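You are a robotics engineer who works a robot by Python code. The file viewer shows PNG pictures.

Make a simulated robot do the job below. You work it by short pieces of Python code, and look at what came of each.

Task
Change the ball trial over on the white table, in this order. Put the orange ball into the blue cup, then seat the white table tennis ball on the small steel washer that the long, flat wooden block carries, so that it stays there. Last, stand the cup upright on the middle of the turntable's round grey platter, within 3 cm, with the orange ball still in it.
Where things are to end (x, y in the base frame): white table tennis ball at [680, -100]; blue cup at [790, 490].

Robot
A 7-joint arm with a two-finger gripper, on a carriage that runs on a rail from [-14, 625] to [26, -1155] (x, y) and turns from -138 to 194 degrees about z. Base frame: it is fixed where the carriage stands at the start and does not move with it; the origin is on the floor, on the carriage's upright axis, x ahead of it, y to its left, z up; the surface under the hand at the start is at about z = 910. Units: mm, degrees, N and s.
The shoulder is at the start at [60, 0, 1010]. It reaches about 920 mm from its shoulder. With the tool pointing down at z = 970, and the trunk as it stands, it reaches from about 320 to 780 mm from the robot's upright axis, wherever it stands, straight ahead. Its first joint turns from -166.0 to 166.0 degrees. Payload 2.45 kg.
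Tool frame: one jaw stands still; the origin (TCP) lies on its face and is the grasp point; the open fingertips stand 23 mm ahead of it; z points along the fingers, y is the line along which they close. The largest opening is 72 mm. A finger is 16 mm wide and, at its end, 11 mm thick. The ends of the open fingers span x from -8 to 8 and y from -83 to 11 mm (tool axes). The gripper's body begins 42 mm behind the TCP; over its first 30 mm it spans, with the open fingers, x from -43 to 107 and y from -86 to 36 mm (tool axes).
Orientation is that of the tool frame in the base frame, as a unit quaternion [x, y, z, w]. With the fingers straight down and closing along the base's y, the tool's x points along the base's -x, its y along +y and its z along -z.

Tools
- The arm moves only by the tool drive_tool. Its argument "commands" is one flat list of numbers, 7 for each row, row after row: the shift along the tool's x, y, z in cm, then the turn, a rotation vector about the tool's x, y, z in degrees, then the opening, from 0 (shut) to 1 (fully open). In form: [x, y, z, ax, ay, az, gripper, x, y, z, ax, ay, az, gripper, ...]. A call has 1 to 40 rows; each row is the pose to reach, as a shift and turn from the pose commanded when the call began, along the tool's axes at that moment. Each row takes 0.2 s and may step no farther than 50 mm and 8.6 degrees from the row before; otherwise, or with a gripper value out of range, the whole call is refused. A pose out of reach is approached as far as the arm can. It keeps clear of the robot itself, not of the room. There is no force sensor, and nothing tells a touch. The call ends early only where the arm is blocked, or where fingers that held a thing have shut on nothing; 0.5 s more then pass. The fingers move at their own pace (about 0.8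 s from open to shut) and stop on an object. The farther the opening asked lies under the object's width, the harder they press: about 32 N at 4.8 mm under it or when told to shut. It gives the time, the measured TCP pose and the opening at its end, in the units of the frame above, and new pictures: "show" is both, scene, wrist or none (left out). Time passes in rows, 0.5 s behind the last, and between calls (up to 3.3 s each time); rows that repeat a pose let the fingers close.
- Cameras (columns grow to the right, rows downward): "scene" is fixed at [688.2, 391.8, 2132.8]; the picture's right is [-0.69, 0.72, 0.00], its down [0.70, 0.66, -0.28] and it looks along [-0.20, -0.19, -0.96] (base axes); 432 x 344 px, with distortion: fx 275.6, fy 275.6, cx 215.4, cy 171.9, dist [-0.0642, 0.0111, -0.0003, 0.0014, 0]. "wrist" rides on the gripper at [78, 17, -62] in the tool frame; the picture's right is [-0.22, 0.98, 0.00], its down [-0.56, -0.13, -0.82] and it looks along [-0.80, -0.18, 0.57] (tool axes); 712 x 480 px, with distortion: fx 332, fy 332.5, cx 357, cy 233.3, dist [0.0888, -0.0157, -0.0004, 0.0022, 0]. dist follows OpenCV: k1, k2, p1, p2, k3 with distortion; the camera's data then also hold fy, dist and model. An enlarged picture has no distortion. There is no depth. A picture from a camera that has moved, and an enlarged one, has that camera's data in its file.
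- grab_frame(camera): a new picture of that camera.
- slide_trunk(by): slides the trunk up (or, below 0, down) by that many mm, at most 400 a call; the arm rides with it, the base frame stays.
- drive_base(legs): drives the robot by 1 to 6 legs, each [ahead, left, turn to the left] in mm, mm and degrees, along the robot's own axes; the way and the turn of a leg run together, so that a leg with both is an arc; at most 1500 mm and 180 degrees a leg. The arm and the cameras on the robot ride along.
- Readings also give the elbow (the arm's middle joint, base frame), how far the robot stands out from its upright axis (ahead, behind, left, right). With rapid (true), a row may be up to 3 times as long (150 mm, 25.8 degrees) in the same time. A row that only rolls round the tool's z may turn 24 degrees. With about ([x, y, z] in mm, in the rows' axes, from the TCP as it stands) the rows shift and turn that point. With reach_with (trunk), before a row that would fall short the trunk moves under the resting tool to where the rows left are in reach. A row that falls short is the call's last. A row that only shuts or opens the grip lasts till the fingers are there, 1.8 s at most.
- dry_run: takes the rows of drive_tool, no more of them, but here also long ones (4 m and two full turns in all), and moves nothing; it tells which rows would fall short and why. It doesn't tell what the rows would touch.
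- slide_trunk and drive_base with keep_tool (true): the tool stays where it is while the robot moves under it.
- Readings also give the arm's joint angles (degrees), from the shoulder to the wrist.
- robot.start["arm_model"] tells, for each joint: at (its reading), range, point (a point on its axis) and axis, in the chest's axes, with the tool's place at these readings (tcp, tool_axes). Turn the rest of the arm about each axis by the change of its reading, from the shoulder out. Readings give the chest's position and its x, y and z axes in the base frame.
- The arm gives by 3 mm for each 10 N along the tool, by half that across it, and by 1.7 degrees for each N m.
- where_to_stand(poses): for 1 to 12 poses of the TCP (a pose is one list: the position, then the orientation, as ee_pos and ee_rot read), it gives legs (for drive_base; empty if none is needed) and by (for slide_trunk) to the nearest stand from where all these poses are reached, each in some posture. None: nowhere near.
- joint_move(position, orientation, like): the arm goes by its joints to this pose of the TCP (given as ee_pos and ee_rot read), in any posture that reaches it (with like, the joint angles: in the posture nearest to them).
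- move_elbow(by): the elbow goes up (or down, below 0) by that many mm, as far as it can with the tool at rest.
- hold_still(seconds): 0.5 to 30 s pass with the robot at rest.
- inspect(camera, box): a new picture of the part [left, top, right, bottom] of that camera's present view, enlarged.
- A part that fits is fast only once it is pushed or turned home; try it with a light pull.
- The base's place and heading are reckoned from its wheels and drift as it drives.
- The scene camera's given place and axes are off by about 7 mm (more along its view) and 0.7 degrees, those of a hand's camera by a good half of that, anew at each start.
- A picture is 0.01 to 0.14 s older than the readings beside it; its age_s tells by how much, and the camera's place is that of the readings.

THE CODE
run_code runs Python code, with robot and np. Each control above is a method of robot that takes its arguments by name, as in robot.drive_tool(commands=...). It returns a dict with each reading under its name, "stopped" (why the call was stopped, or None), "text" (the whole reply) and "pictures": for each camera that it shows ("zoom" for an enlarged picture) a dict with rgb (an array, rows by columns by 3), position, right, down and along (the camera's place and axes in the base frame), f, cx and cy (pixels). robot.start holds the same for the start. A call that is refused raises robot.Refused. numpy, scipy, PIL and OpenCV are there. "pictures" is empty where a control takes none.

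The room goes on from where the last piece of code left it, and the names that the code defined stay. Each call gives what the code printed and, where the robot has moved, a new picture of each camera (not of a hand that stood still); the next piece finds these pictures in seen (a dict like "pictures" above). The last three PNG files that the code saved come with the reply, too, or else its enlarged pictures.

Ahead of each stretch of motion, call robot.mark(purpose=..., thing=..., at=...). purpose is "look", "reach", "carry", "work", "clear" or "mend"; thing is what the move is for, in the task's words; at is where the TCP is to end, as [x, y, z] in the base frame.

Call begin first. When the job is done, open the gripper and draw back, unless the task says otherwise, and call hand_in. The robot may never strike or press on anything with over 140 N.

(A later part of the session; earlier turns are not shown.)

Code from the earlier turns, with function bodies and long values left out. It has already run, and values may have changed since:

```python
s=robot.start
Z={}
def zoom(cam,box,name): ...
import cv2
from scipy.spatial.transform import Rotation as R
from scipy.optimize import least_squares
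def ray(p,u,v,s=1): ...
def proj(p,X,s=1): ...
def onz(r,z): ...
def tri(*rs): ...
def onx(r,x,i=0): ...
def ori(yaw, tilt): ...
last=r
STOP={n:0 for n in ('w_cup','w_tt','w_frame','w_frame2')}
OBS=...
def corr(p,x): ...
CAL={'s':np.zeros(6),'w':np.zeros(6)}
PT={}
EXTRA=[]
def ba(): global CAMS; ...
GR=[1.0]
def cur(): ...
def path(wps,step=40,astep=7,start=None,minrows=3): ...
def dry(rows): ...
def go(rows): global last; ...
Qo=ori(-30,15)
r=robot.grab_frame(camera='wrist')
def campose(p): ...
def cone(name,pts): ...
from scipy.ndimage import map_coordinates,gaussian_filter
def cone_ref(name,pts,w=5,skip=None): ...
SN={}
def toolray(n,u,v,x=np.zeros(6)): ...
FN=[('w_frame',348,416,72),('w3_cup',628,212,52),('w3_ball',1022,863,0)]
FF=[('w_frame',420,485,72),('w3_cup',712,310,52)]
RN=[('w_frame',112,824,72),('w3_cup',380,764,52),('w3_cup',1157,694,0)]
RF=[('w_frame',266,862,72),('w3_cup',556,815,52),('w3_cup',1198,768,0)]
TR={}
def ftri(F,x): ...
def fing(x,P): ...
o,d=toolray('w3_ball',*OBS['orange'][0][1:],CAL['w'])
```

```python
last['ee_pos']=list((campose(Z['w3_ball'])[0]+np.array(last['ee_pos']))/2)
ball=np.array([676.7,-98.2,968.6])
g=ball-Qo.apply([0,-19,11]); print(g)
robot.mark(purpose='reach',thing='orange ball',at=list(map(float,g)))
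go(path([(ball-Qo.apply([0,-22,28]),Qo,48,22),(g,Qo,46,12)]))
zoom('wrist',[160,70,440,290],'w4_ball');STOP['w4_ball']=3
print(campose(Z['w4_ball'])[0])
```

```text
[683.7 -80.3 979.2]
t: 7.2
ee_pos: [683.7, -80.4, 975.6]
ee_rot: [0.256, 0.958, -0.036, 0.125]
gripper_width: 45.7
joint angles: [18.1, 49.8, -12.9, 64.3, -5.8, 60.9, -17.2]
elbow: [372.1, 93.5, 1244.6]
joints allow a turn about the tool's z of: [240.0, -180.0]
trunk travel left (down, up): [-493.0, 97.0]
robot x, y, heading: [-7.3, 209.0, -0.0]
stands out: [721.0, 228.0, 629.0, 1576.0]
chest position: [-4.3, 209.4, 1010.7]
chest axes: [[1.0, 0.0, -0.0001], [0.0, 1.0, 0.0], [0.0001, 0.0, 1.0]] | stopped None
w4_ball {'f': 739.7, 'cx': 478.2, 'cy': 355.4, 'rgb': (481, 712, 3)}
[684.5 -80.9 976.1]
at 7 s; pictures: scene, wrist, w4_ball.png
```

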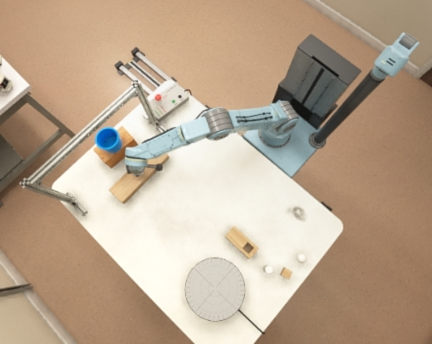

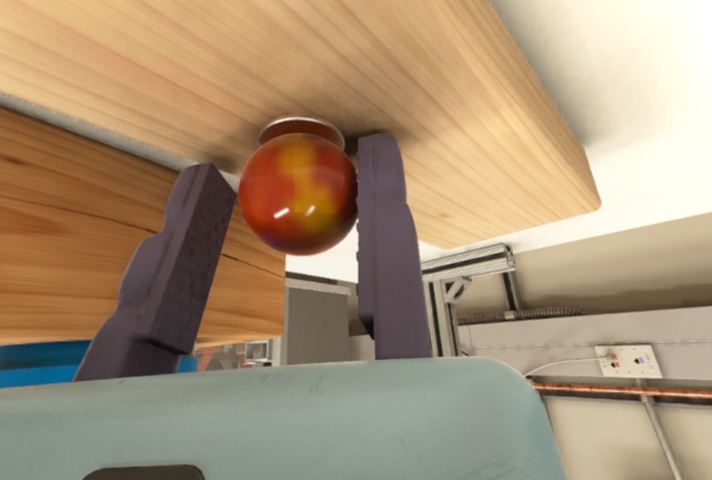

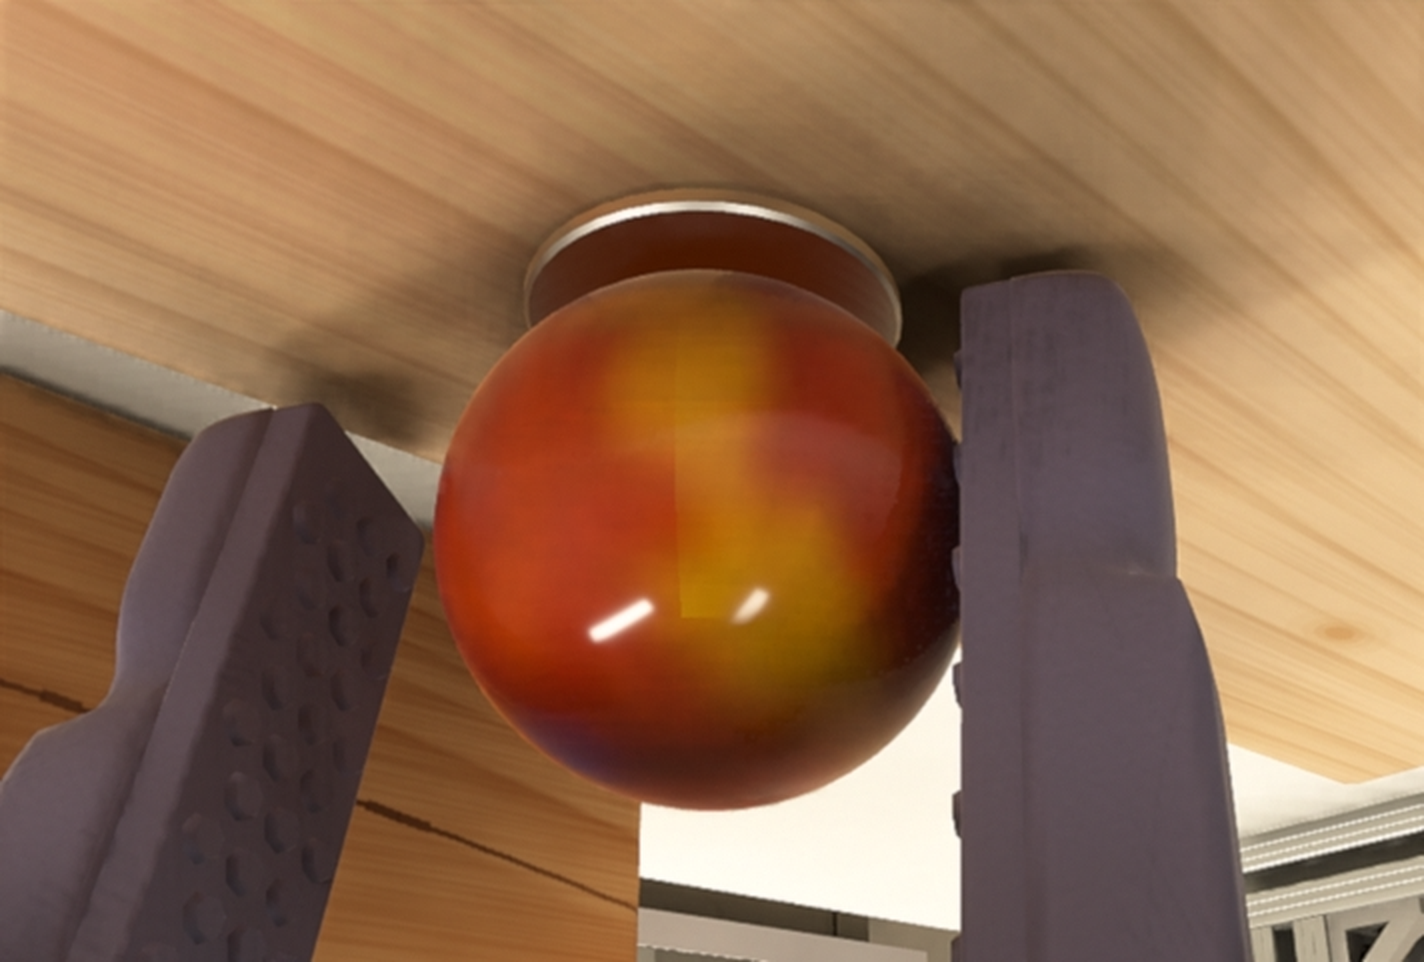

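```python
uv,sn=cone_ref('w4_ball',[(434,535),(700,269),(710,810),(897,350),(530,328),(930,690)],3,skip=lambda u,v:u>945)
OBS['orange'].append(('w4_ball',*uv));SN['w4_ball']=sn;OBS['knot'].append(('w4_ball',1338,632))
EXTRA.append(lambda x,P:np.array([(SN['w4_ball']*np.linalg.norm(P['orange']-corr(Z['w4_ball'],x[6:12])['position'])-SN['w3_ball']*np.linalg.norm(P['orange']-corr(Z['w3_ball'],x[6:12])['position']))/.15]))
ba()
for n in SN: print(n,2*SN[n]*np.linalg.norm(PT['orange']-CAMS[n]['position']))
o,d=toolray('w4_ball',*uv,CAL['w']); print('ball in tool',o+d*17.5/sn)
CMD=[np.array([684.5,-81.2,976.3]),Qo]
def cur(): return CMD[0].copy(),CMD[1]
def go(rows):
    global last
    rows=np.asarray(rows)
    last=robot.drive_tool(commands=[float(v) for v in rows.ravel()]); GR[0]=float(rows[-1][6])
    CMD[0]=CMD[0]+CMD[1].apply(rows[-1,:3]*10); CMD[1]=CMD[1]*R.from_rotvec(np.radians(rows[-1,3:6]))
    print(last['text'],'| stopped',last['stopped'],'| cmd',CMD[0])
def circfit(obs,x0):
    def f(x): return [np.linalg.norm(onz(ray(C(n),u,v,2),x[2])[:2]-x[:2])-x[3] for n,u,v in obs]
    o=least_squares(f,x0); print(o.x,'res',o.fun); return o.x
def C(n): return CAMS[n] if n in CAMS else corr(Z[n],CAL['w' if n[0]=='w' else 's'])
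inner=[('s_cup',*uv) for uv in [(109,235),(355,205),(245,109),(222,336)]]+[('w_cup',*uv) for uv in [(320,778),(575,828),(410,732),(490,875)]]
cup=circfit(inner,[675,-250,1070,42])
print([np.linalg.norm(onz(ray(C('s_cup'),*uv,2),cup[2]-2)[:2]-cup[:2]) for uv in [(89,232),(381,205),(245,90),(222,361)]])
print('post top',*tri(ray(C('s_frame2'),271,157,2),ray(C('w_frame'),195,578,2)))
for z in (1260,1270,1280): print(z,onz(ray(C('s_frame'),130,496,2),z),onz(ray(C('s_frame2'),271,157,2),z))
print('far bolt',*tri(ray(C('s_frame'),336,577,2),ray(C('w_frame2'),785,210,2),ray(C('w3_far'),557,865,2)))
for uv in [(685,785),(685,848),(640,845),(0,272),(0,425)]: print(onx(ray(C('w_frame2'),*uv,2),945), onx(ray(C('w_frame2'),*uv,2),-210,1), onx(ray(C('w_frame2'),*uv,2),-230,1))
```

```text
w4_ball [713.7 544.6 176.3] inl 0.74 101
cost 10.886599564138892 {'s': array([ 0.63, -1.77,  4.87,  0.03,  0.08, -0.28]), 'w': array([-1.16,  0.44, 10.25, -0.29, -0.01, -0.27])} [0.55 1.27 1.21 0.13 0.11 0.19]
orange [677.5 -98.4 967. ] [1.3 1.2 1.7]
tall_tnr [ 590.3 -200.8  998.5] [1.5 1.7 2.1]
tall_tnl [ 585.8 -287.9  997. ] [1.6 2.1 2.5]
tall_bnr [ 591.1 -202.4  912.3] [1.6 1.9 2.6]
tall_tfr [ 753.6 -209.8  998.7] [1.6 1.6 1.9]
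tall_bfr [ 754.2 -211.1  912.4] [1.7 1.8 2.2]
long_tnl [ 533.6 -137.1  945.9] [1.4 1.7 2.5]
knot [767.  -96.8 948.3] [1.6 1.2 1.7]
pith [ 588.3 -212.5  958. ] [1.9 2.3 2.7]
tt [790.1 492.6 964.3] [2.7 1.3 2.6]
tt1 [792.5 376.8 964.6] [2.4 1.1 2.6]
tt2 [674.7 489.9 964.3] [2.4 1.2 2.6]
tt3 [787.4 607.8 964.6] [2.9 1.5 2.7]
tt4 [905.5 495.7 964.4] [2.9 1.4 2.6]
box1 [550.1 517.  938.6] [2.5 1.4 2.9]
box2 [609.  518.3 939.7] [2.6 1.3 2.8]
cyl [587.4 598.1 968.7] [2.7 1.6 2.9]
cube1 [526.3 679.8 943.7] [2.9 2.3 3.7]
cube2 [558.5 687.4 944.3] [2.9 2.2 3.6]
cube3 [533.7 646.5 943.5] [2.8 2.1 3.6]
bolt [ 461.  -202.3  949.1] [1.3 2.1 2.8]
w3_ball 35.774434483330225
w2_cup 35.3469521157004
w_cup 34.41128741520662
s_cup 34.39558653784623
w4_ball 35.91005581748701
ball in tool [  1.6 -17.4   8.2]
[ 673.4 -247.2 1072.6   42.9] res [ 0.4  0.4  0.6  0.5  0.   0.2 -1.  -1. ]
[np.float64(51.21608614220176), np.float64(51.81599490043421), np.float64(51.86780257802343), np.float64(51.925984039084646)]
post top [ 460.2 -230.6 1258.8] [np.float64(2.2), np.float64(2.2)]
1260 [ 976.5 -217.4 1260. ] [ 462.  -227.4 1260. ]
1270 [ 973.1 -210.4 1270. ] [ 464.5 -220.3 1270. ]
1280 [ 969.8 -203.4 1280. ] [ 467.1 -213.2 1280. ]
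far bolt [ 975.  -190.8  950.6] [np.float64(0.6), np.float64(1.5), np.float64(1.4)]
[ 945.  -199.3 1227.6] [ 970.5 -210.  1219.8] [1018.3 -230.  1205.3]
[ 945.  -196.7 1251.1] [ 977.1 -210.  1242.4] [1025.4 -230.  1229.3]
[ 945. -215. 1249.] [ 933.7 -210.  1252.1] [ 979.2 -230.  1239.7]
[ 945.  -595.7  949.9] [ 554.2 -210.  1224.9] [ 574.4 -230.  1210.6]
[ 945.  -564.6 1037.8] [ 568.7 -210.  1255.1] [ 589.9 -230.  1242.9]
at 7 s; pictures: none, as the robot has not moved
```

```python
for uv in [(200,888),(1300,830)]: print(onx(toolray('w3_cup',*uv,CAL['w']),-42,2))
def boxpts(a,b,st=3):
    G=np.stack(np.meshgrid(*[np.linspace(a[i],b[i],max(2,int((b[i]-a[i])/st)+1)) for i in range(3)]),-1).reshape(-1,3)
    return G[(np.isclose(G,a)|np.isclose(G,b)).any(1)]
def hand(g):
    return {'fix':np.r_[boxpts([-8,0,-10],[8,12,23]),boxpts([-9,0,-42],[9,15,-10])],'mov':np.r_[boxpts([-8,-g-12,-10],[8,-g,23]),boxpts([-9,-g-16,-42],[9,-g,-10])],
     'body':np.r_[boxpts([-24,-88,-80],[24,36,-42]),boxpts([-48,-20,-100],[0,20,-42],5),boxpts([-36,-36,-130],[36,36,-80],6)],'cam':np.r_[boxpts([62,-5,-92],[107,40,-46],5),boxpts([20,0,-100],[80,28,-72],5)]}
def dcup(X,c):
    r=np.linalg.norm(X[:,:2]-c[:2],axis=1); h=X[:,2]-c[2]; ri=43+np.clip(h,-74,0)*.07
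    dr=np.maximum(np.maximum(ri-r,r-52),0); dz=np.maximum(np.maximum(h,-74-h),0); return np.hypot(dr,dz)
def dbar(X):
    y=X[:,1]-(-226+(X[:,0]-462)*.02); return np.hypot(np.maximum(abs(y)-12,0),np.maximum(abs(X[:,2]-1237)-14,0))
def dbox(X,a,b): return np.linalg.norm(np.maximum(np.maximum(np.array(a)-X,X-np.array(b)),0),axis=1)
def clear(P,Q,g,bt=None):
    H={k:P+Q.apply(v) for k,v in hand(g).items()}; w=P+Q.apply([0,0,-182]); A=np.concatenate(list(H.values()))
    out={k:round(float(dcup(v,cup).min())) for k,v in H.items()}
    out['bar_hand']=round(float(dbar(A).min())); out['bar_wrist']=round(float(dbar(w[None])[0]-58)); out['tall']=round(float(dbox(A,[586,-298,910],[755,-200,999]).min()))
    if bt is not None: out['ball']=round(float(dcup((P+Q.apply(bt))[None],cup)[0]-17.5))
    out['reach']=round(float(np.linalg.norm(w-[56,209,1010]))); return out
def walk(rows,bt=None,start=None):
    P,Q=start or cur()
    for r in rows:
        p=P+Q.apply(r[:3]*10); print(p,clear(p,Q*R.from_rotvec(np.radians(r[3:6])),r[6]*72,bt))
bt=np.array([0,-17.5,8.5]); Qc=ori(-52,40)
bc=np.array([cup[0],cup[1],1053.])+Qc.apply([0,3,0])
rel=bc-Qc.apply(bt)
P,Q=cur(); GR0=GR[0]; GR[0]=31.5/72
rows=path([(P+[0,0,35],Qo,31.5,25),(P+[0,-45,118],ori(-42,32),31.5),(rel+[-3,12,52],Qc,31.5,35),(rel,Qc,31.5,20)],step=35)
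GR[0]=GR0
walk(rows,bt);dry(rows)
```

```text
[ 14.  -57.9 -42. ]
[ 13.7   9.4 -42. ]
[684.5 -81.2 983.4] {'fix': 112, 'mov': 70, 'body': 35, 'cam': 134, 'bar_hand': 143, 'bar_wrist': 107, 'tall': 48, 'ball': 83, 'reach': 662}
[684.5 -81.2 998. ] {'fix': 110, 'mov': 70, 'body': 35, 'cam': 134, 'bar_hand': 132, 'bar_wrist': 102, 'tall': 59, 'ball': 81, 'reach': 666}
[ 684.5  -82.3 1021.8] {'fix': 108, 'mov': 68, 'body': 34, 'cam': 134, 'bar_hand': 117, 'bar_wrist': 97, 'tall': 73, 'ball': 79, 'reach': 671}
[ 684.5  -92.  1050.9] {'fix': 97, 'mov': 58, 'body': 41, 'cam': 135, 'bar_hand': 101, 'bar_wrist': 96, 'tall': 71, 'ball': 70, 'reach': 669}
[ 684.5 -108.4 1078.3] {'fix': 78, 'mov': 42, 'body': 61, 'cam': 135, 'bar_hand': 75, 'bar_wrist': 96, 'tall': 78, 'ball': 53, 'reach': 664}
[ 684.5 -127.3 1094.8] {'fix': 59, 'mov': 24, 'body': 72, 'cam': 126, 'bar_hand': 58, 'bar_wrist': 91, 'tall': 81, 'ball': 37, 'reach': 664}
[ 684.1 -158.6 1103.2] {'fix': 31, 'mov': 8, 'body': 70, 'cam': 101, 'bar_hand': 42, 'bar_wrist': 71, 'tall': 81, 'ball': 14, 'reach': 671}
[ 683.5 -196.6 1109.3] {'fix': 14, 'mov': 22, 'body': 60, 'cam': 72, 'bar_hand': 20, 'bar_wrist': 44, 'tall': 87, 'ball': 14, 'reach': 683}
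[ 683.2 -218.5 1111.5] {'fix': 17, 'mov': 28, 'body': 57, 'cam': 56, 'bar_hand': 4, 'bar_wrist': 27, 'tall': 90, 'ball': 26, 'reach': 692}
[ 683.6 -224.6 1104.2] {'fix': 13, 'mov': 23, 'body': 49, 'cam': 47, 'bar_hand': 5, 'bar_wrist': 21, 'tall': 82, 'ball': 26, 'reach': 693}
[ 684.6 -228.8 1085.6] {'fix': 8, 'mov': 16, 'body': 30, 'cam': 35, 'bar_hand': 15, 'bar_wrist': 16, 'tall': 64, 'ball': 23, 'reach': 690}
[ 685.6 -230.1 1068.8] {'fix': 2, 'mov': 8, 'body': 13, 'cam': 32, 'bar_hand': 32, 'bar_wrist': 17, 'tall': 47, 'ball': 22, 'reach': 686}
[ 686.2 -230.3 1059.5] {'fix': 0, 'mov': 3, 'body': 4, 'cam': 32, 'bar_hand': 41, 'bar_wrist': 19, 'tall': 38, 'ball': 21, 'reach': 684}
13 rows; every row is in reach
at 7 s; pictures: scene, wrist
```

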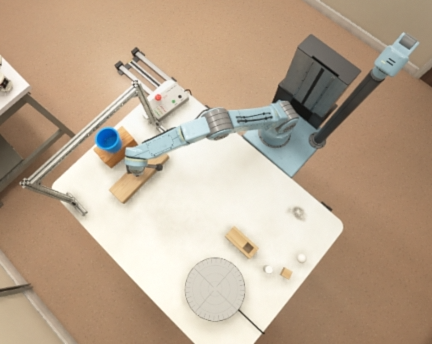

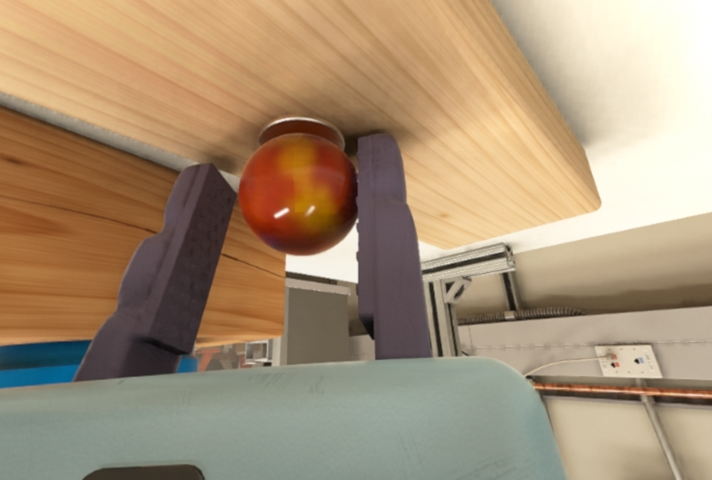

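```python
def hand(g):
    return {'fix':np.r_[boxpts([-8,0,-5],[8,11,23]),boxpts([-9,0,-42],[9,14,-5])],'mov':np.r_[boxpts([-8,-g-11,-5],[8,-g,23]),boxpts([-9,-g-14,-42],[9,-g,-5])],
     'body':np.r_[boxpts([-18,-88,-80],[18,36,-42]),boxpts([-46,-18,-95],[0,18,-42],5),boxpts([-33,-33,-130],[33,33,-80],6)],'cam':np.r_[boxpts([62,-5,-92],[107,40,-46],5),boxpts([20,0,-100],[80,28,-72],5)]}
for yaw,tilt in [(-55,45),(-65,42),(-65,46)]:
  Qc=ori(yaw,tilt); fw=np.array([np.cos(np.radians(yaw)),np.sin(np.radians(yaw)),0])
  for f_ in (8,14):
    for z in (1056,1062):
      bc=np.array([cup[0],cup[1],z])+Qc.apply([0,2.5,0])+fw*f_; rel=bc-Qc.apply(bt)
      print(yaw,tilt,f_,z,rel,clear(rel,Qc,40,bt))
```

```text
-55 45 8 1056 [ 690.9 -237.4 1062. ] {'fix': 2, 'mov': 2, 'body': 6, 'cam': 24, 'bar_hand': 47, 'bar_wrist': 27, 'tall': 41, 'ball': 16, 'reach': 681}
-55 45 8 1062 [ 690.9 -237.4 1068. ] {'fix': 3, 'mov': 3, 'body': 12, 'cam': 24, 'bar_hand': 41, 'bar_wrist': 25, 'tall': 47, 'ball': 16, 'reach': 683}
-55 45 14 1056 [ 694.3 -242.3 1062. ] {'fix': 0, 'mov': 0, 'body': 6, 'cam': 18, 'bar_hand': 46, 'bar_wrist': 23, 'tall': 41, 'ball': 10, 'reach': 686}
-55 45 14 1062 [ 694.3 -242.3 1068. ] {'fix': 0, 'mov': 0, 'body': 12, 'cam': 18, 'bar_hand': 40, 'bar_wrist': 21, 'tall': 47, 'ball': 11, 'reach': 688}
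-65 42 8 1056 [ 692.5 -240.9 1062.3] {'fix': 2, 'mov': 2, 'body': 9, 'cam': 24, 'bar_hand': 44, 'bar_wrist': 26, 'tall': 41, 'ball': 16, 'reach': 702}
-65 42 8 1062 [ 692.5 -240.9 1068.3] {'fix': 3, 'mov': 3, 'body': 15, 'cam': 24, 'bar_hand': 38, 'bar_wrist': 24, 'tall': 47, 'ball': 16, 'reach': 704}
-65 42 14 1056 [ 695.  -246.3 1062.3] {'fix': 0, 'mov': 0, 'body': 9, 'cam': 18, 'bar_hand': 43, 'bar_wrist': 21, 'tall': 41, 'ball': 10, 'reach': 707}
-65 42 14 1062 [ 695.  -246.3 1068.3] {'fix': 0, 'mov': 0, 'body': 15, 'cam': 18, 'bar_hand': 37, 'bar_wrist': 19, 'tall': 47, 'ball': 11, 'reach': 708}
-65 46 8 1056 [ 692.3 -240.5 1061.9] {'fix': 2, 'mov': 2, 'body': 6, 'cam': 24, 'bar_hand': 51, 'bar_wrist': 37, 'tall': 41, 'ball': 16, 'reach': 692}
-65 46 8 1062 [ 692.3 -240.5 1067.9] {'fix': 3, 'mov': 3, 'body': 12, 'cam': 24, 'bar_hand': 46, 'bar_wrist': 35, 'tall': 47, 'ball': 16, 'reach': 694}
-65 46 14 1056 [ 694.8 -245.9 1061.9] {'fix': 0, 'mov': 0, 'body': 6, 'cam': 18, 'bar_hand': 49, 'bar_wrist': 32, 'tall': 41, 'ball': 10, 'reach': 697}
-65 46 14 1062 [ 694.8 -245.9 1067.9] {'fix': 0, 'mov': 0, 'body': 12, 'cam': 18, 'bar_hand': 44, 'bar_wrist': 30, 'tall': 47, 'ball': 11, 'reach': 698}
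at 7 s; pictures: none, as the robot has not moved
```

```python
Qc=ori(-64,46); fw=np.array([np.cos(np.radians(-64)),np.sin(np.radians(-64)),0])
for f_ in (-2,0,2,4):
    bc=np.array([cup[0],cup[1],1058])+Qc.apply([0,2.5,0])+fw*f_; rel=bc-Qc.apply(bt); print(f_,rel,clear(rel,Qc,40,bt))
bc=np.array([cup[0],cup[1],1058])+Qc.apply([0,2.5,0]); rel=bc-Qc.apply(bt)
P,Q=cur(); GR0=GR[0]; GR[0]=31/72
above=rel-fw*22+[0,0,46]
rows=path([(P+[0,0,35],Qo,31,25),(P+[-2,-40,122],ori(-50,38),31),(above,Qc,31,32)],step=35)
GR[0]=GR0
walk(rows,bt);dry(rows)
```

```text
-2 [ 687.8 -231.2 1063.9] {'fix': 0, 'mov': 0, 'body': 8, 'cam': 34, 'bar_hand': 53, 'bar_wrist': 44, 'tall': 43, 'ball': 21, 'reach': 683}
0 [ 688.7 -232.9 1063.9] {'fix': 0, 'mov': 0, 'body': 8, 'cam': 32, 'bar_hand': 52, 'bar_wrist': 43, 'tall': 43, 'ball': 22, 'reach': 685}
2 [ 689.5 -234.7 1063.9] {'fix': 1, 'mov': 1, 'body': 8, 'cam': 30, 'bar_hand': 51, 'bar_wrist': 41, 'tall': 43, 'ball': 21, 'reach': 686}
4 [ 690.4 -236.5 1063.9] {'fix': 1, 'mov': 1, 'body': 8, 'cam': 28, 'bar_hand': 51, 'bar_wrist': 39, 'tall': 43, 'ball': 20, 'reach': 688}
[684.5 -81.2 983.8] {'fix': 112, 'mov': 72, 'body': 39, 'cam': 134, 'bar_hand': 146, 'bar_wrist': 107, 'tall': 50, 'ball': 83, 'reach': 662}
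[684.5 -81.2 998.5] {'fix': 110, 'mov': 71, 'body': 39, 'cam': 134, 'bar_hand': 136, 'bar_wrist': 102, 'tall': 60, 'ball': 81, 'reach': 666}
[ 684.5  -81.5 1018.9] {'fix': 108, 'mov': 70, 'body': 39, 'cam': 135, 'bar_hand': 123, 'bar_wrist': 98, 'tall': 75, 'ball': 80, 'reach': 670}
[ 684.3  -85.1 1040.1] {'fix': 104, 'mov': 67, 'body': 43, 'cam': 138, 'bar_hand': 114, 'bar_wrist': 100, 'tall': 75, 'ball': 76, 'reach': 668}
[ 683.9  -92.  1061. ] {'fix': 95, 'mov': 59, 'body': 56, 'cam': 142, 'bar_hand': 100, 'bar_wrist': 106, 'tall': 78, 'ball': 70, 'reach': 662}
[ 683.4 -101.6 1079.4] {'fix': 83, 'mov': 50, 'body': 71, 'cam': 145, 'bar_hand': 89, 'bar_wrist': 113, 'tall': 85, 'ball': 60, 'reach': 654}
[ 682.9 -113.1 1093.1] {'fix': 70, 'mov': 40, 'body': 82, 'cam': 143, 'bar_hand': 82, 'bar_wrist': 118, 'tall': 89, 'ball': 50, 'reach': 649}
[ 682.3 -126.5 1100.2] {'fix': 57, 'mov': 31, 'body': 87, 'cam': 133, 'bar_hand': 77, 'bar_wrist': 116, 'tall': 88, 'ball': 40, 'reach': 649}
[ 681.4 -148.8 1105.1] {'fix': 38, 'mov': 20, 'body': 83, 'cam': 115, 'bar_hand': 65, 'bar_wrist': 104, 'tall': 86, 'ball': 24, 'reach': 655}
[ 680.3 -178.9 1108.6] {'fix': 16, 'mov': 14, 'body': 70, 'cam': 89, 'bar_hand': 48, 'bar_wrist': 83, 'tall': 87, 'ball': 12, 'reach': 666}
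[ 679.5 -201.5 1109.7] {'fix': 15, 'mov': 19, 'body': 61, 'cam': 69, 'bar_hand': 33, 'bar_wrist': 66, 'tall': 89, 'ball': 15, 'reach': 676}
[ 679.  -213.2 1109.9] {'fix': 17, 'mov': 22, 'body': 57, 'cam': 59, 'bar_hand': 26, 'bar_wrist': 57, 'tall': 89, 'ball': 20, 'reach': 681}
12 rows; every row is in reach
at 7 s; pictures: scene, wrist
```

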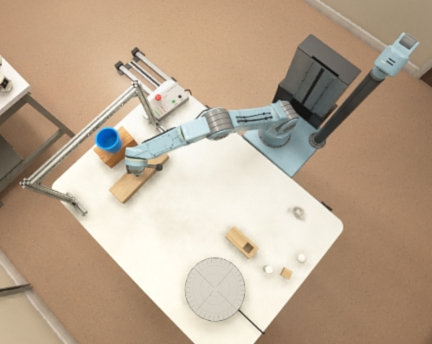

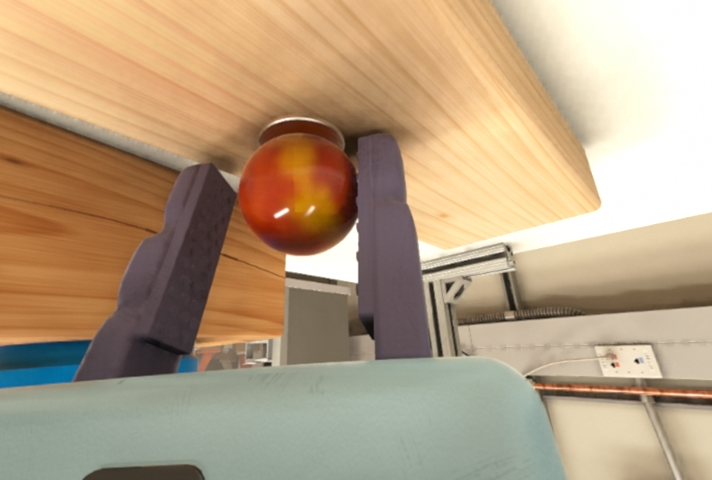

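```python
go([[0,0,0,0,0,0,31/72]])
if 31.5<last['gripper_width']<37:
    robot.mark(purpose='carry',thing='orange ball',at=[689,-234,1069])
    go(rows)
    zoom('wrist',[60,0,560,340],'w5_cup');STOP['w5_cup']=4;zoom('scene',[70,100,160,180],'s5')
    print(campose(Z['w5_cup'])[0])
```

```text
t: 7.9
ee_pos: [683.7, -80.4, 975.3]
ee_rot: [0.256, 0.958, -0.036, 0.125]
gripper_width: 34.2
joint angles: [18.1, 49.9, -12.9, 64.3, -5.8, 60.9, -17.2]
elbow: [372.1, 93.5, 1244.6]
joints allow a turn about the tool's z of: [240.0, -180.0]
trunk travel left (down, up): [-493.0, 97.0]
robot x, y, heading: [-7.4, 209.0, -0.0]
stands out: [721.0, 228.0, 629.0, 1576.0]
chest position: [-4.3, 209.4, 1010.7]
chest axes: [[1.0, 0.0, 0.0], [0.0, 1.0, 0.0], [0.0, 0.0, 1.0]] | stopped None | cmd [684.5 -81.2 976.3]
t: 10.8
ee_pos: [679.7, -214.6, 1110.7]
ee_rot: [0.485, 0.781, -0.21, 0.331]
gripper_width: 34.2
joint angles: [12.9, 49.9, -36.9, 55.7, -8.4, 46.8, 20.9]
elbow: [371.2, 115.5, 1249.0]
joints allow a turn about the tool's z of: [190.0, -210.0]
trunk travel left (down, up): [-493.0, 97.0]
robot x, y, heading: [-7.4, 209.0, -0.0]
stands out: [703.0, 228.0, 629.0, 1576.0]
chest position: [-4.3, 209.4, 1010.7]
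chest axes: [[1.0, 0.0, -0.0001], [0.0, 1.0, -0.0001], [0.0001, 0.0001, 1.0]] | stopped None | cmd [ 679.  -213.2 1109.9]
w5_cup {'f': 484.2, 'cx': 418.8, 'cy': 327.0, 'rgb': (481, 712, 3)}
s5 {'f': 1154.8, 'cx': 644.6, 'cy': 308.3, 'rgb': (343, 432, 3)}
[ 679.3 -213.5 1110.2]
at 11 s; pictures: scene, wrist, w5_cup.png, s5.png
```

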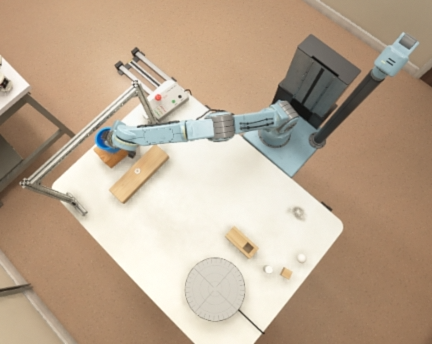

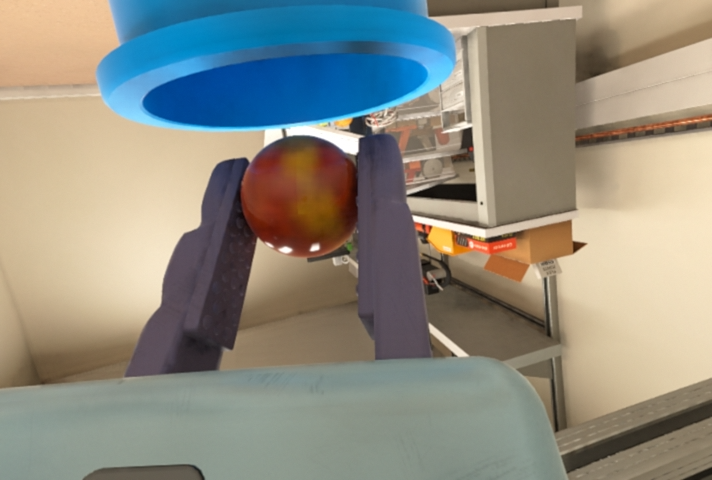

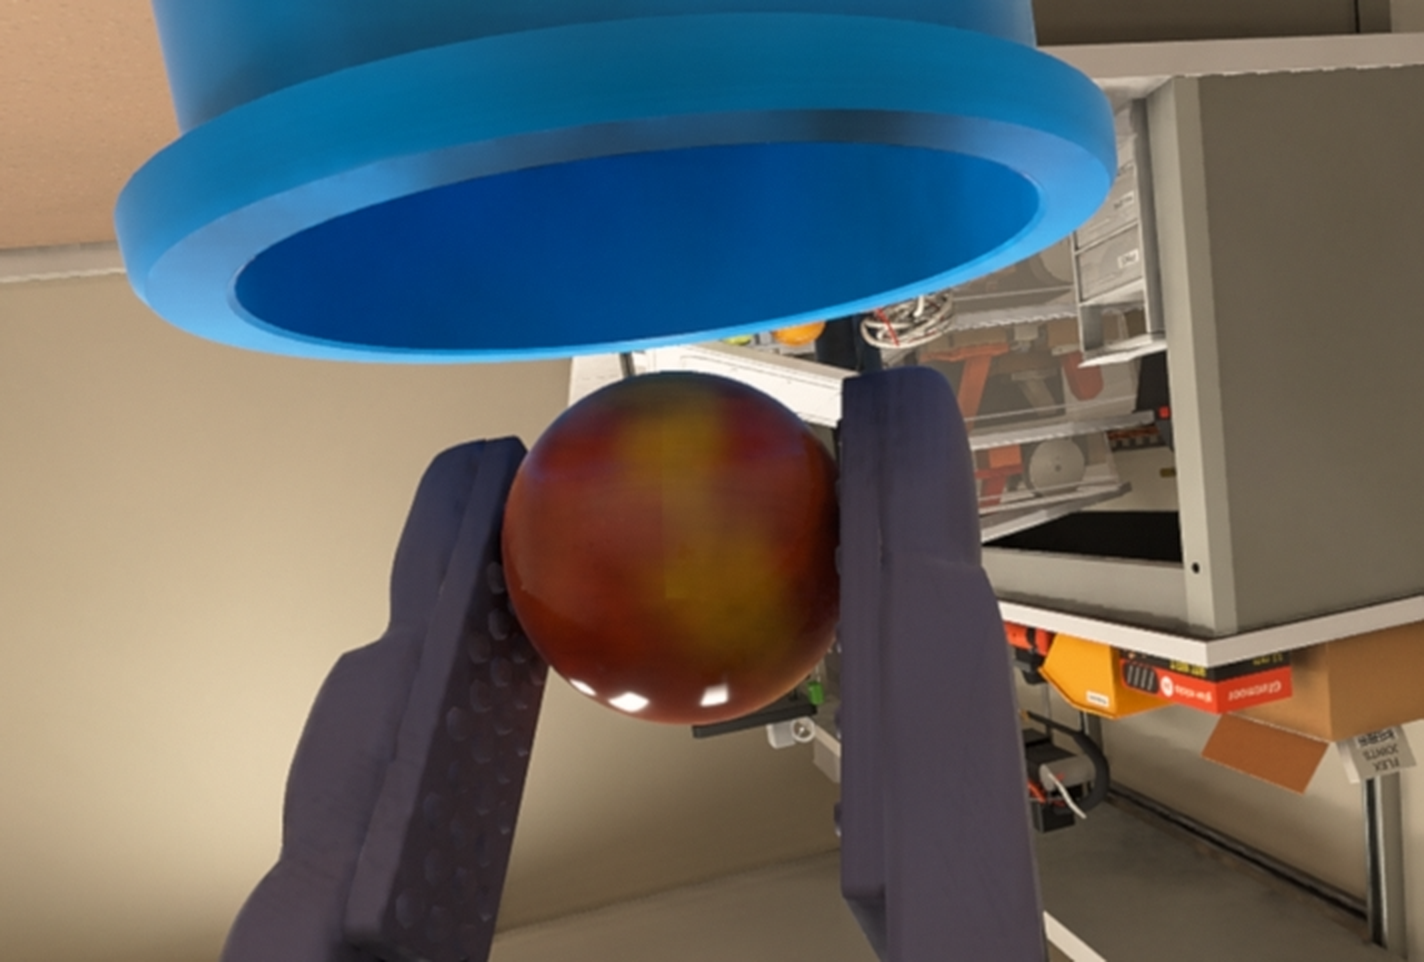

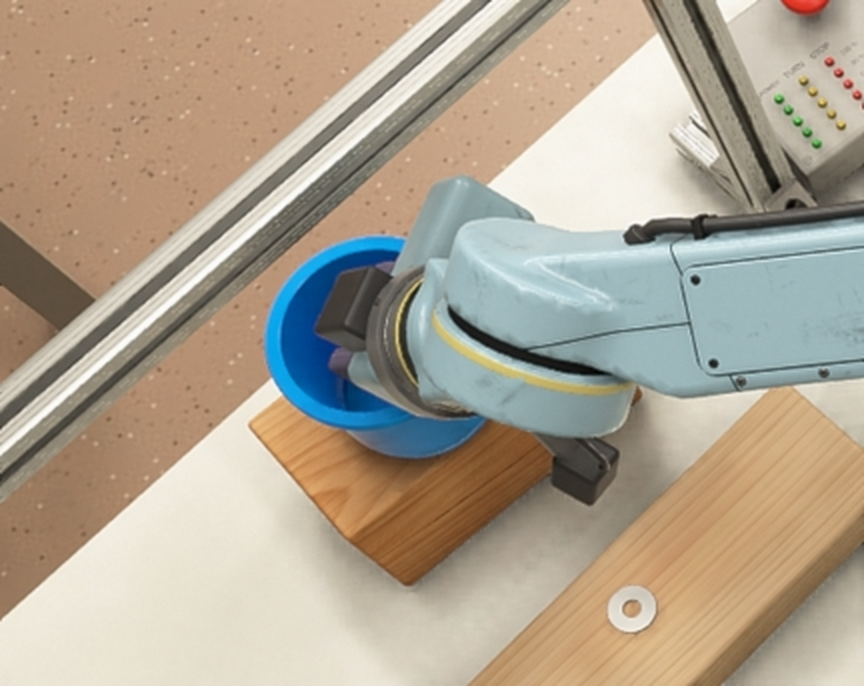

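```python
def circfit2(obs,x0,prior=None):
    t=np.linspace(0,2*np.pi,3000)
    def f(x):
        X=np.c_[x[0]+x[3]*np.cos(t),x[1]+x[3]*np.sin(t),np.full(len(t),x[2])]; U={n:proj(C(n),X,2) for n in {o[0] for o in obs}}; res=[]
        for n,u,v in obs:
            d=cv2.pointPolygonTest(U[n].astype(np.float32),(float(u),float(v)),True); dist=np.linalg.norm(x[:3]-C(n)['position'])
            res.append(d/(2*C(n)['f']/dist)/(.3+dist/700))
        if prior: res+=prior(x)
        return res
    o=least_squares(f,x0,diff_step=1e-4); print(o.x,'res',o.fun); return o.x
inner5=[('w5_cup',*uv) for uv in [(234,292),(1038,200),(800,142),(600,158),(400,201),(480,347),(700,331),(900,285)]]
cup=circfit2(inner+inner5,cup)
outer5=[('w5_cup',*uv) for uv in [(114,220),(200,125),(400,60),(600,24),(800,13),(1000,35),(1108,110)]]
lip=circfit2(outer5,[cup[0],cup[1],cup[2]-8,51],prior=lambda x:[(x[0]-cup[0])*5,(x[1]-cup[1])*5])
top5=[('w5_cup',*uv) for uv in [(143,295),(300,186),(550,128),(800,108),(1050,130),(1108,180),(1000,268),(420,364),(250,352)]]
circfit2(top5,[cup[0],cup[1],cup[2],50],prior=lambda x:[(x[0]-cup[0])*5,(x[1]-cup[1])*5])
for uv in [(153,2),(180,130),(1030,2),(1036,42)]:
    o,d=ray(C('w5_cup'),*uv,2); t=(cup[:2]-o[:2])@d[:2]/(d[:2]@d[:2]); X=o+t*d; print('wall',np.linalg.norm(X[:2]-cup[:2]),X[2])
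for z in (1062,1065,1068):
  for f_ in (0,3,6):
    bc=np.array([cup[0],cup[1],z])+Qc.apply([0,2,0])+fw*f_; rel=bc-Qc.apply(bt); print(z,f_,rel,clear(rel,Qc,39,bt))
```

```text
[ 671.9 -245.9 1073.6   43.3] res [-0.8  0.8  0.2 -0.3  0.3  0.4  1.   0.6 -0.9 -0.4 -0.1  0.3  1.   1.   0.5  0.9]
[ 671.9 -245.9 1068.4   51.4] res [-0.2 -0.3  1.   0.4 -0.3 -1.   0.5 -0.1 -0. ]
[ 671.9 -245.9 1074.    50.8] res [ 0.1  0.3 -0.2  0.1 -0.7  0.5  0.  -0.3 -0.6 -0.1 -0. ]
wall 44.159161165443344 1047.873863756518
wall 44.578473143419636 1058.827945483557
wall 44.62243122273106 1054.9893299060993
wall 44.81888635279858 1058.8038740028742
1062 0 [ 686.8 -231.9 1067.9] {'fix': 1, 'mov': 1, 'body': 10, 'cam': 32, 'bar_hand': 50, 'bar_wrist': 43, 'tall': 47, 'ball': 23, 'reach': 684}
1062 3 [ 688.1 -234.6 1067.9] {'fix': 3, 'mov': 3, 'body': 10, 'cam': 29, 'bar_hand': 48, 'bar_wrist': 40, 'tall': 47, 'ball': 21, 'reach': 686}
1062 6 [ 689.4 -237.3 1067.9] {'fix': 4, 'mov': 4, 'body': 10, 'cam': 26, 'bar_hand': 47, 'bar_wrist': 37, 'tall': 47, 'ball': 18, 'reach': 688}
1065 0 [ 686.8 -231.9 1070.9] {'fix': 3, 'mov': 3, 'body': 13, 'cam': 32, 'bar_hand': 47, 'bar_wrist': 42, 'tall': 50, 'ball': 23, 'reach': 684}
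1065 3 [ 688.1 -234.6 1070.9] {'fix': 4, 'mov': 4, 'body': 13, 'cam': 29, 'bar_hand': 46, 'bar_wrist': 39, 'tall': 50, 'ball': 21, 'reach': 687}
1065 6 [ 689.4 -237.3 1070.9] {'fix': 4, 'mov': 4, 'body': 13, 'cam': 26, 'bar_hand': 44, 'bar_wrist': 37, 'tall': 50, 'ball': 19, 'reach': 689}
1068 0 [ 686.8 -231.9 1073.9] {'fix': 4, 'mov': 4, 'body': 16, 'cam': 32, 'bar_hand': 45, 'bar_wrist': 41, 'tall': 53, 'ball': 23, 'reach': 685}
1068 3 [ 688.1 -234.6 1073.9] {'fix': 5, 'mov': 5, 'body': 16, 'cam': 29, 'bar_hand': 43, 'bar_wrist': 38, 'tall': 53, 'ball': 21, 'reach': 688}
1068 6 [ 689.4 -237.3 1073.9] {'fix': 5, 'mov': 5, 'body': 16, 'cam': 26, 'bar_hand': 42, 'bar_wrist': 36, 'tall': 53, 'ball': 19, 'reach': 690}
at 11 s; pictures: none, as the robot has not moved
```

```python
bc=np.array([cup[0],cup[1],1063.5])+Qc.apply([0,2,0])+fw*5; rel=bc-Qc.apply(bt)
rows=path([(rel-fw*5+[0,0,17],Qc,31,20),(rel,Qc,31,12)]); walk(rows,bt)
robot.mark(purpose='carry',thing='orange ball',at=list(map(float,rel)))
go(rows)
robot.mark(purpose='clear',thing='orange ball',at=list(map(float,rel)))
go([[0,0,0,0,0,0,39/72]])
zoom('scene',[70,100,160,180],'s6')
```

```text
[ 680.7 -217.3 1105.7] {'fix': 14, 'mov': 21, 'body': 50, 'cam': 51, 'bar_hand': 25, 'bar_wrist': 53, 'tall': 85, 'ball': 20, 'reach': 683}
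[ 683.7 -224.6 1097.7] {'fix': 12, 'mov': 21, 'body': 41, 'cam': 41, 'bar_hand': 28, 'bar_wrist': 46, 'tall': 77, 'ball': 22, 'reach': 686}
[ 686.7 -231.7 1086.9] {'fix': 9, 'mov': 16, 'body': 29, 'cam': 32, 'bar_hand': 36, 'bar_wrist': 39, 'tall': 66, 'ball': 24, 'reach': 689}
[ 688.2 -235.  1077.5] {'fix': 6, 'mov': 13, 'body': 20, 'cam': 28, 'bar_hand': 40, 'bar_wrist': 37, 'tall': 57, 'ball': 21, 'reach': 689}
[ 688.9 -236.2 1071.9] {'fix': 5, 'mov': 11, 'body': 15, 'cam': 27, 'bar_hand': 44, 'bar_wrist': 37, 'tall': 51, 'ball': 20, 'reach': 688}
[ 689.  -236.4 1069.4] {'fix': 4, 'mov': 10, 'body': 12, 'cam': 27, 'bar_hand': 46, 'bar_wrist': 38, 'tall': 49, 'ball': 19, 'reach': 688}
t: 12.3
ee_pos: [688.6, -236.9, 1069.4]
ee_rot: [0.485, 0.782, -0.21, 0.332]
gripper_width: 34.2
joint angles: [15.8, 54.4, -35.5, 53.2, -6.7, 43.9, 21.8]
elbow: [383.0, 92.4, 1222.4]
joints allow a turn about the tool's z of: [180.0, -220.0]
trunk travel left (down, up): [-493.0, 97.0]
robot x, y, heading: [-7.4, 209.0, -0.0]
stands out: [712.0, 228.0, 629.0, 1576.0]
chest position: [-4.3, 209.4, 1010.7]
chest axes: [[1.0, 0.0, 0.0], [0.0, 1.0, 0.0], [0.0, 0.0, 1.0]] | stopped None | cmd [ 689.  -236.4 1069.4]
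t: 12.9
ee_pos: [688.7, -236.8, 1069.6]
ee_rot: [0.485, 0.782, -0.21, 0.332]
gripper_width: 39.3
joint angles: [15.7, 54.4, -35.5, 53.2, -6.7, 43.9, 21.8]
elbow: [383.0, 92.4, 1222.4]
joints allow a turn about the tool's z of: [180.0, -220.0]
trunk travel left (down, up): [-493.0, 97.0]
robot x, y, heading: [-7.4, 209.0, -0.0]
stands out: [712.0, 228.0, 629.0, 1576.0]
chest position: [-4.3, 209.4, 1010.7]
chest axes: [[1.0, 0.0, 0.0], [0.0, 1.0, 0.0], [0.0, 0.0, 1.0]] | stopped None | cmd [ 689.  -236.4 1069.4]
s6 {'f': 1154.8, 'cx': 644.6, 'cy': 308.3, 'rgb': (343, 432, 3)}
at 13 s; pictures: scene, wrist, s6.png
```

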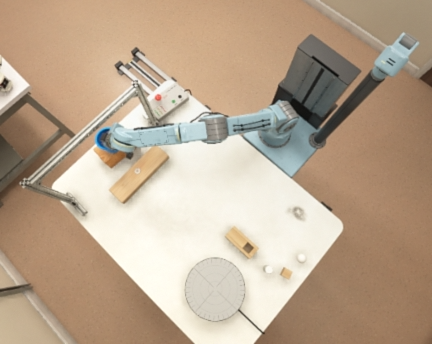

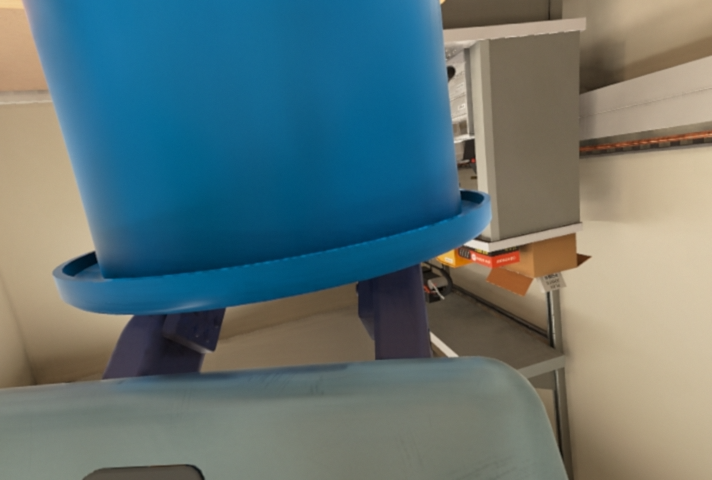

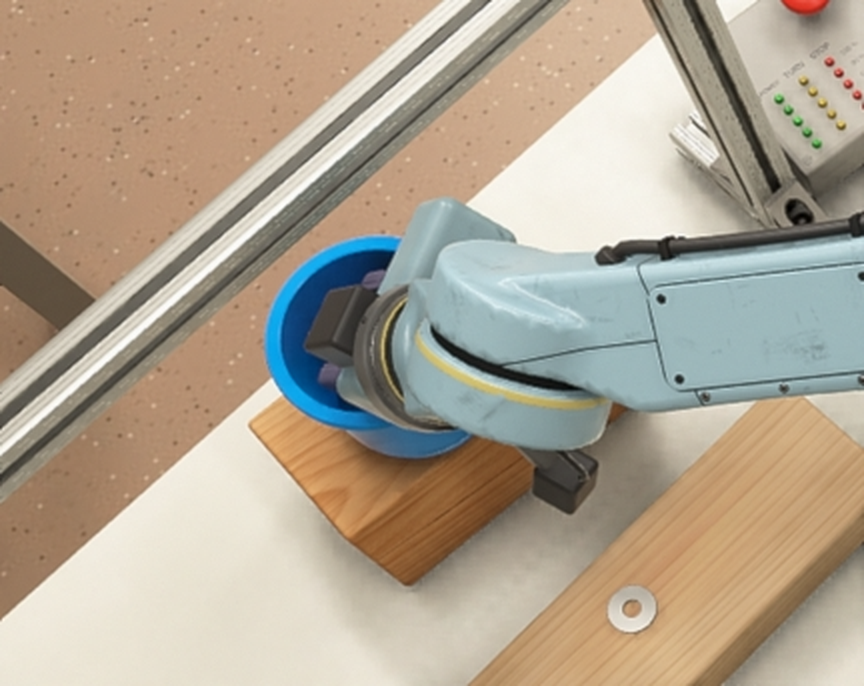

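```python
zoom('scene',[275,235,330,285],'s_w2')
print(proj(C('s_w2'),onz(ray(C('s_white'),522,470,2),931.5),2))
white=onz(ray(C('s_white'),522.5,470.5,2),931.5);print(white)
print('washer',onz(ray(C('s6'),631.5,608.5,2),950.5))
Qw=ori(30,8); prew=white-Qw.apply([0,-26,68])
P,Q=cur()
rows=path([(P-fw*5+[0,0,17],Qc,39,15),(above,Qc,39,22),([674,-140,1112],ori(-58,43),39,38),([600,260,1085],ori(-12,26),50,48),(prew+[8,-35,28],ori(27,9),54,48),(prew,Qw,54,30)])
walk(rows);dry(rows)
```

```text
s_w2 {'f': 1817.5, 'cx': -367.0, 'cy': -418.5, 'rgb': (343, 432, 3)}
[[412.9 313.3]]
[456.2 674.4 931.5]
washer [678.2 -97.5 950.5]
[ 688.7 -236.  1073.5] {'fix': 6, 'mov': 5, 'body': 16, 'cam': 27, 'bar_hand': 43, 'bar_wrist': 37, 'tall': 53, 'reach': 689}
[ 687.5 -233.5 1082.2] {'fix': 8, 'mov': 8, 'body': 25, 'cam': 30, 'bar_hand': 37, 'bar_wrist': 38, 'tall': 61, 'reach': 689}
[ 683.6 -225.9 1098.9] {'fix': 13, 'mov': 13, 'body': 42, 'cam': 40, 'bar_hand': 27, 'bar_wrist': 44, 'tall': 78, 'reach': 687}
[ 678.6 -210.6 1110.2] {'fix': 16, 'mov': 18, 'body': 56, 'cam': 59, 'bar_hand': 27, 'bar_wrist': 60, 'tall': 89, 'reach': 680}
[ 676.4 -179.3 1111.5] {'fix': 17, 'mov': 16, 'body': 72, 'cam': 89, 'bar_hand': 47, 'bar_wrist': 86, 'tall': 91, 'reach': 665}
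[ 674. -140. 1112.] {'fix': 46, 'mov': 30, 'body': 95, 'cam': 125, 'bar_hand': 72, 'bar_wrist': 118, 'tall': 94, 'reach': 648}
[ 670.1 -101.7 1111.5] {'fix': 80, 'mov': 57, 'body': 114, 'cam': 161, 'bar_hand': 97, 'bar_wrist': 149, 'tall': 109, 'reach': 631}
[ 664.8  -61.2 1110.1] {'fix': 119, 'mov': 91, 'body': 135, 'cam': 199, 'bar_hand': 124, 'bar_wrist': 181, 'tall': 133, 'reach': 613}
[ 658.5  -19.  1108. ] {'fix': 162, 'mov': 129, 'body': 161, 'cam': 237, 'bar_hand': 155, 'bar_wrist': 214, 'tall': 161, 'reach': 596}
[ 651.1   24.4 1105.2] {'fix': 206, 'mov': 169, 'body': 190, 'cam': 274, 'bar_hand': 189, 'bar_wrist': 247, 'tall': 194, 'reach': 579}
[ 642.9   68.6 1102. ] {'fix': 252, 'mov': 210, 'body': 222, 'cam': 312, 'bar_hand': 226, 'bar_wrist': 280, 'tall': 230, 'reach': 564}
[ 634.   113.1 1098.3] {'fix': 299, 'mov': 252, 'body': 256, 'cam': 351, 'bar_hand': 263, 'bar_wrist': 314, 'tall': 268, 'reach': 552}
[ 624.4  157.4 1094.5] {'fix': 345, 'mov': 295, 'body': 292, 'cam': 390, 'bar_hand': 302, 'bar_wrist': 348, 'tall': 307, 'reach': 541}
[ 614.4  201.  1090.5] {'fix': 391, 'mov': 337, 'body': 329, 'cam': 429, 'bar_hand': 341, 'bar_wrist': 383, 'tall': 347, 'reach': 534}
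[ 604.1  243.6 1086.5] {'fix': 436, 'mov': 379, 'body': 368, 'cam': 468, 'bar_hand': 379, 'bar_wrist': 418, 'tall': 383, 'reach': 529}
[ 592.9  285.5 1082.7] {'fix': 480, 'mov': 422, 'body': 407, 'cam': 506, 'bar_hand': 418, 'bar_wrist': 453, 'tall': 420, 'reach': 527}
[ 578.6  328.9 1078.7] {'fix': 526, 'mov': 466, 'body': 449, 'cam': 548, 'bar_hand': 459, 'bar_wrist': 491, 'tall': 459, 'reach': 525}
[ 561.6  373.4 1074.6] {'fix': 574, 'mov': 512, 'body': 493, 'cam': 590, 'bar_hand': 503, 'bar_wrist': 531, 'tall': 501, 'reach': 526}
[ 543.   418.2 1070.1] {'fix': 623, 'mov': 558, 'body': 539, 'cam': 633, 'bar_hand': 548, 'bar_wrist': 572, 'tall': 543, 'reach': 529}
[ 523.6  462.5 1065.2] {'fix': 671, 'mov': 605, 'body': 585, 'cam': 675, 'bar_hand': 590, 'bar_wrist': 613, 'tall': 586, 'reach': 535}
[ 504.2  505.6 1059.7] {'fix': 718, 'mov': 651, 'body': 631, 'cam': 717, 'bar_hand': 632, 'bar_wrist': 653, 'tall': 628, 'reach': 543}
[ 485.8  546.5 1053.6] {'fix': 761, 'mov': 694, 'body': 673, 'cam': 756, 'bar_hand': 673, 'bar_wrist': 692, 'tall': 669, 'reach': 554}
[ 469.3  584.5 1046.6] {'fix': 801, 'mov': 734, 'body': 713, 'cam': 792, 'bar_hand': 712, 'bar_wrist': 729, 'tall': 707, 'reach': 567}
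[ 455.5  618.8 1038.8] {'fix': 837, 'mov': 770, 'body': 748, 'cam': 823, 'bar_hand': 747, 'bar_wrist': 763, 'tall': 742, 'reach': 581}
[ 445.4  648.6 1029.9] {'fix': 868, 'mov': 801, 'body': 779, 'cam': 849, 'bar_hand': 779, 'bar_wrist': 793, 'tall': 772, 'reach': 595}
[ 439.1  672.9 1017.4] {'fix': 892, 'mov': 826, 'body': 804, 'cam': 869, 'bar_hand': 806, 'bar_wrist': 817, 'tall': 796, 'reach': 606}
[ 436.2  686.  1005.1] {'fix': 905, 'mov': 840, 'body': 817, 'cam': 880, 'bar_hand': 821, 'bar_wrist': 831, 'tall': 809, 'reach': 612}
[435.  692.1 998.8] {'fix': 912, 'mov': 846, 'body': 823, 'cam': 885, 'bar_hand': 829, 'bar_wrist': 838, 'tall': 815, 'reach': 614}
28 rows; every row is in reach
at 13 s; pictures: scene, wrist, s_w2.png
```

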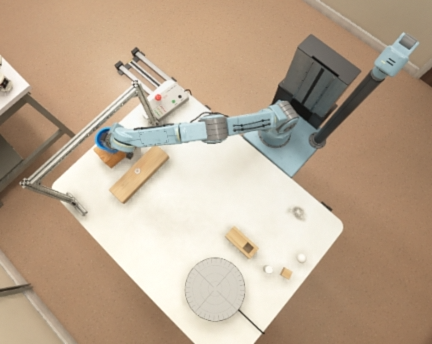

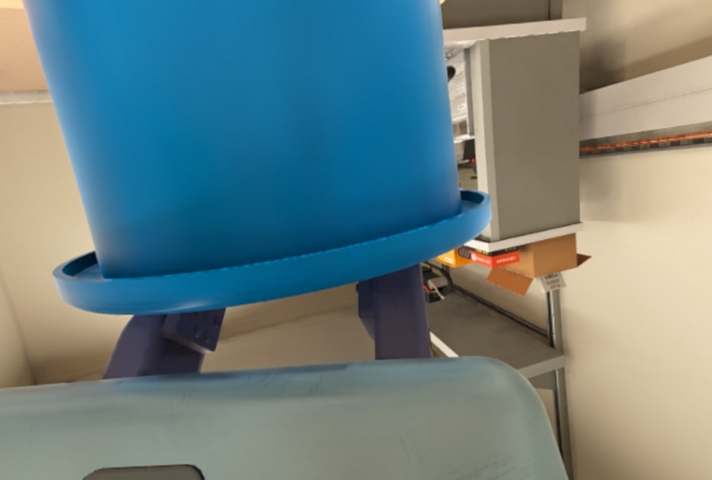

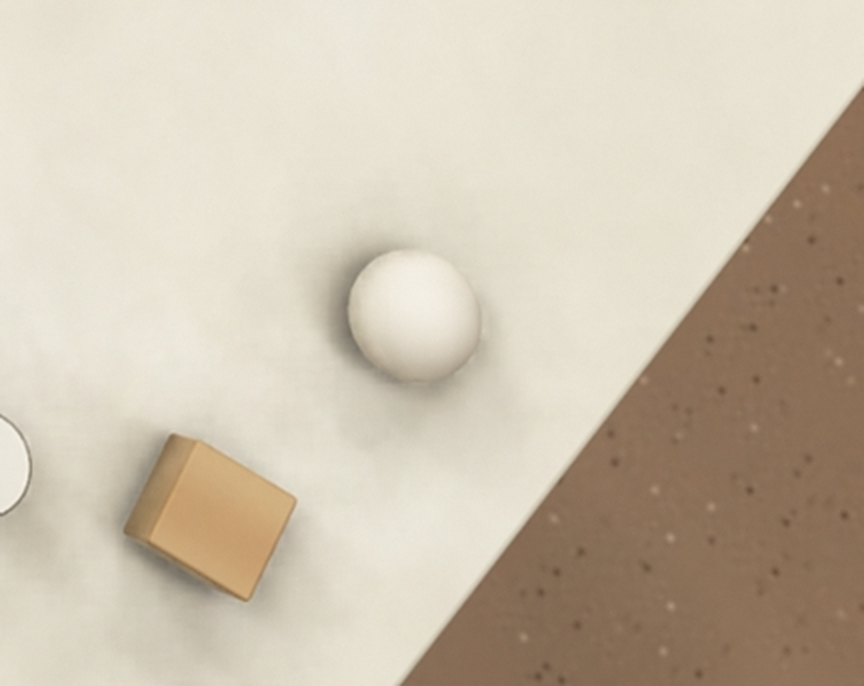

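```python
robot.mark(purpose='reach',thing='white table tennis ball',at=list(map(float,white-Qw.apply([0,-20,8]))))
go(rows)
zoom('scene',[88,120,160,177],'s7');zoom('wrist',[200,0,420,150],'w7_ball');zoom('wrist',[100,100,560,300],'w7_far');STOP.update(w7_ball=5,w7_far=5);print(campose(Z['w7_ball'])[0])
```

```text
t: 19.8
ee_pos: [434.4, 693.1, 997.9]
ee_rot: [-0.258, 0.964, 0.017, 0.067]
gripper_width: 51.8
joint angles: [-53.1, 39.6, -0.3, 78.9, -20.9, 63.5, 7.7]
elbow: [228.7, 437.4, 1297.8]
joints allow a turn about the tool's z of: [260.0, -200.0]
trunk travel left (down, up): [-493.0, 97.0]
robot x, y, heading: [-7.4, 209.0, -0.0]
stands out: [491.0, 228.0, 629.0, 1576.0]
chest position: [-4.3, 209.3, 1010.9]
chest axes: [[1.0, 0.0, 0.0], [0.0, 1.0, 0.0], [0.0, 0.0, 1.0]] | stopped None | cmd [435.  692.1 998.8]
s7 {'f': 1606.5, 'cx': 756.1, 'cy': 310.2, 'rgb': (343, 432, 3)}
w7_ball {'f': 1093.1, 'cx': 506.6, 'cy': 743.7, 'rgb': (481, 712, 3)}
w7_far {'f': 533.0, 'cx': 396.6, 'cy': 292.6, 'rgb': (481, 712, 3)}
[434.5 694.  998.4]
at 20 s; pictures: scene, wrist, s7.png, w7_ball.png, w7_far.png
```

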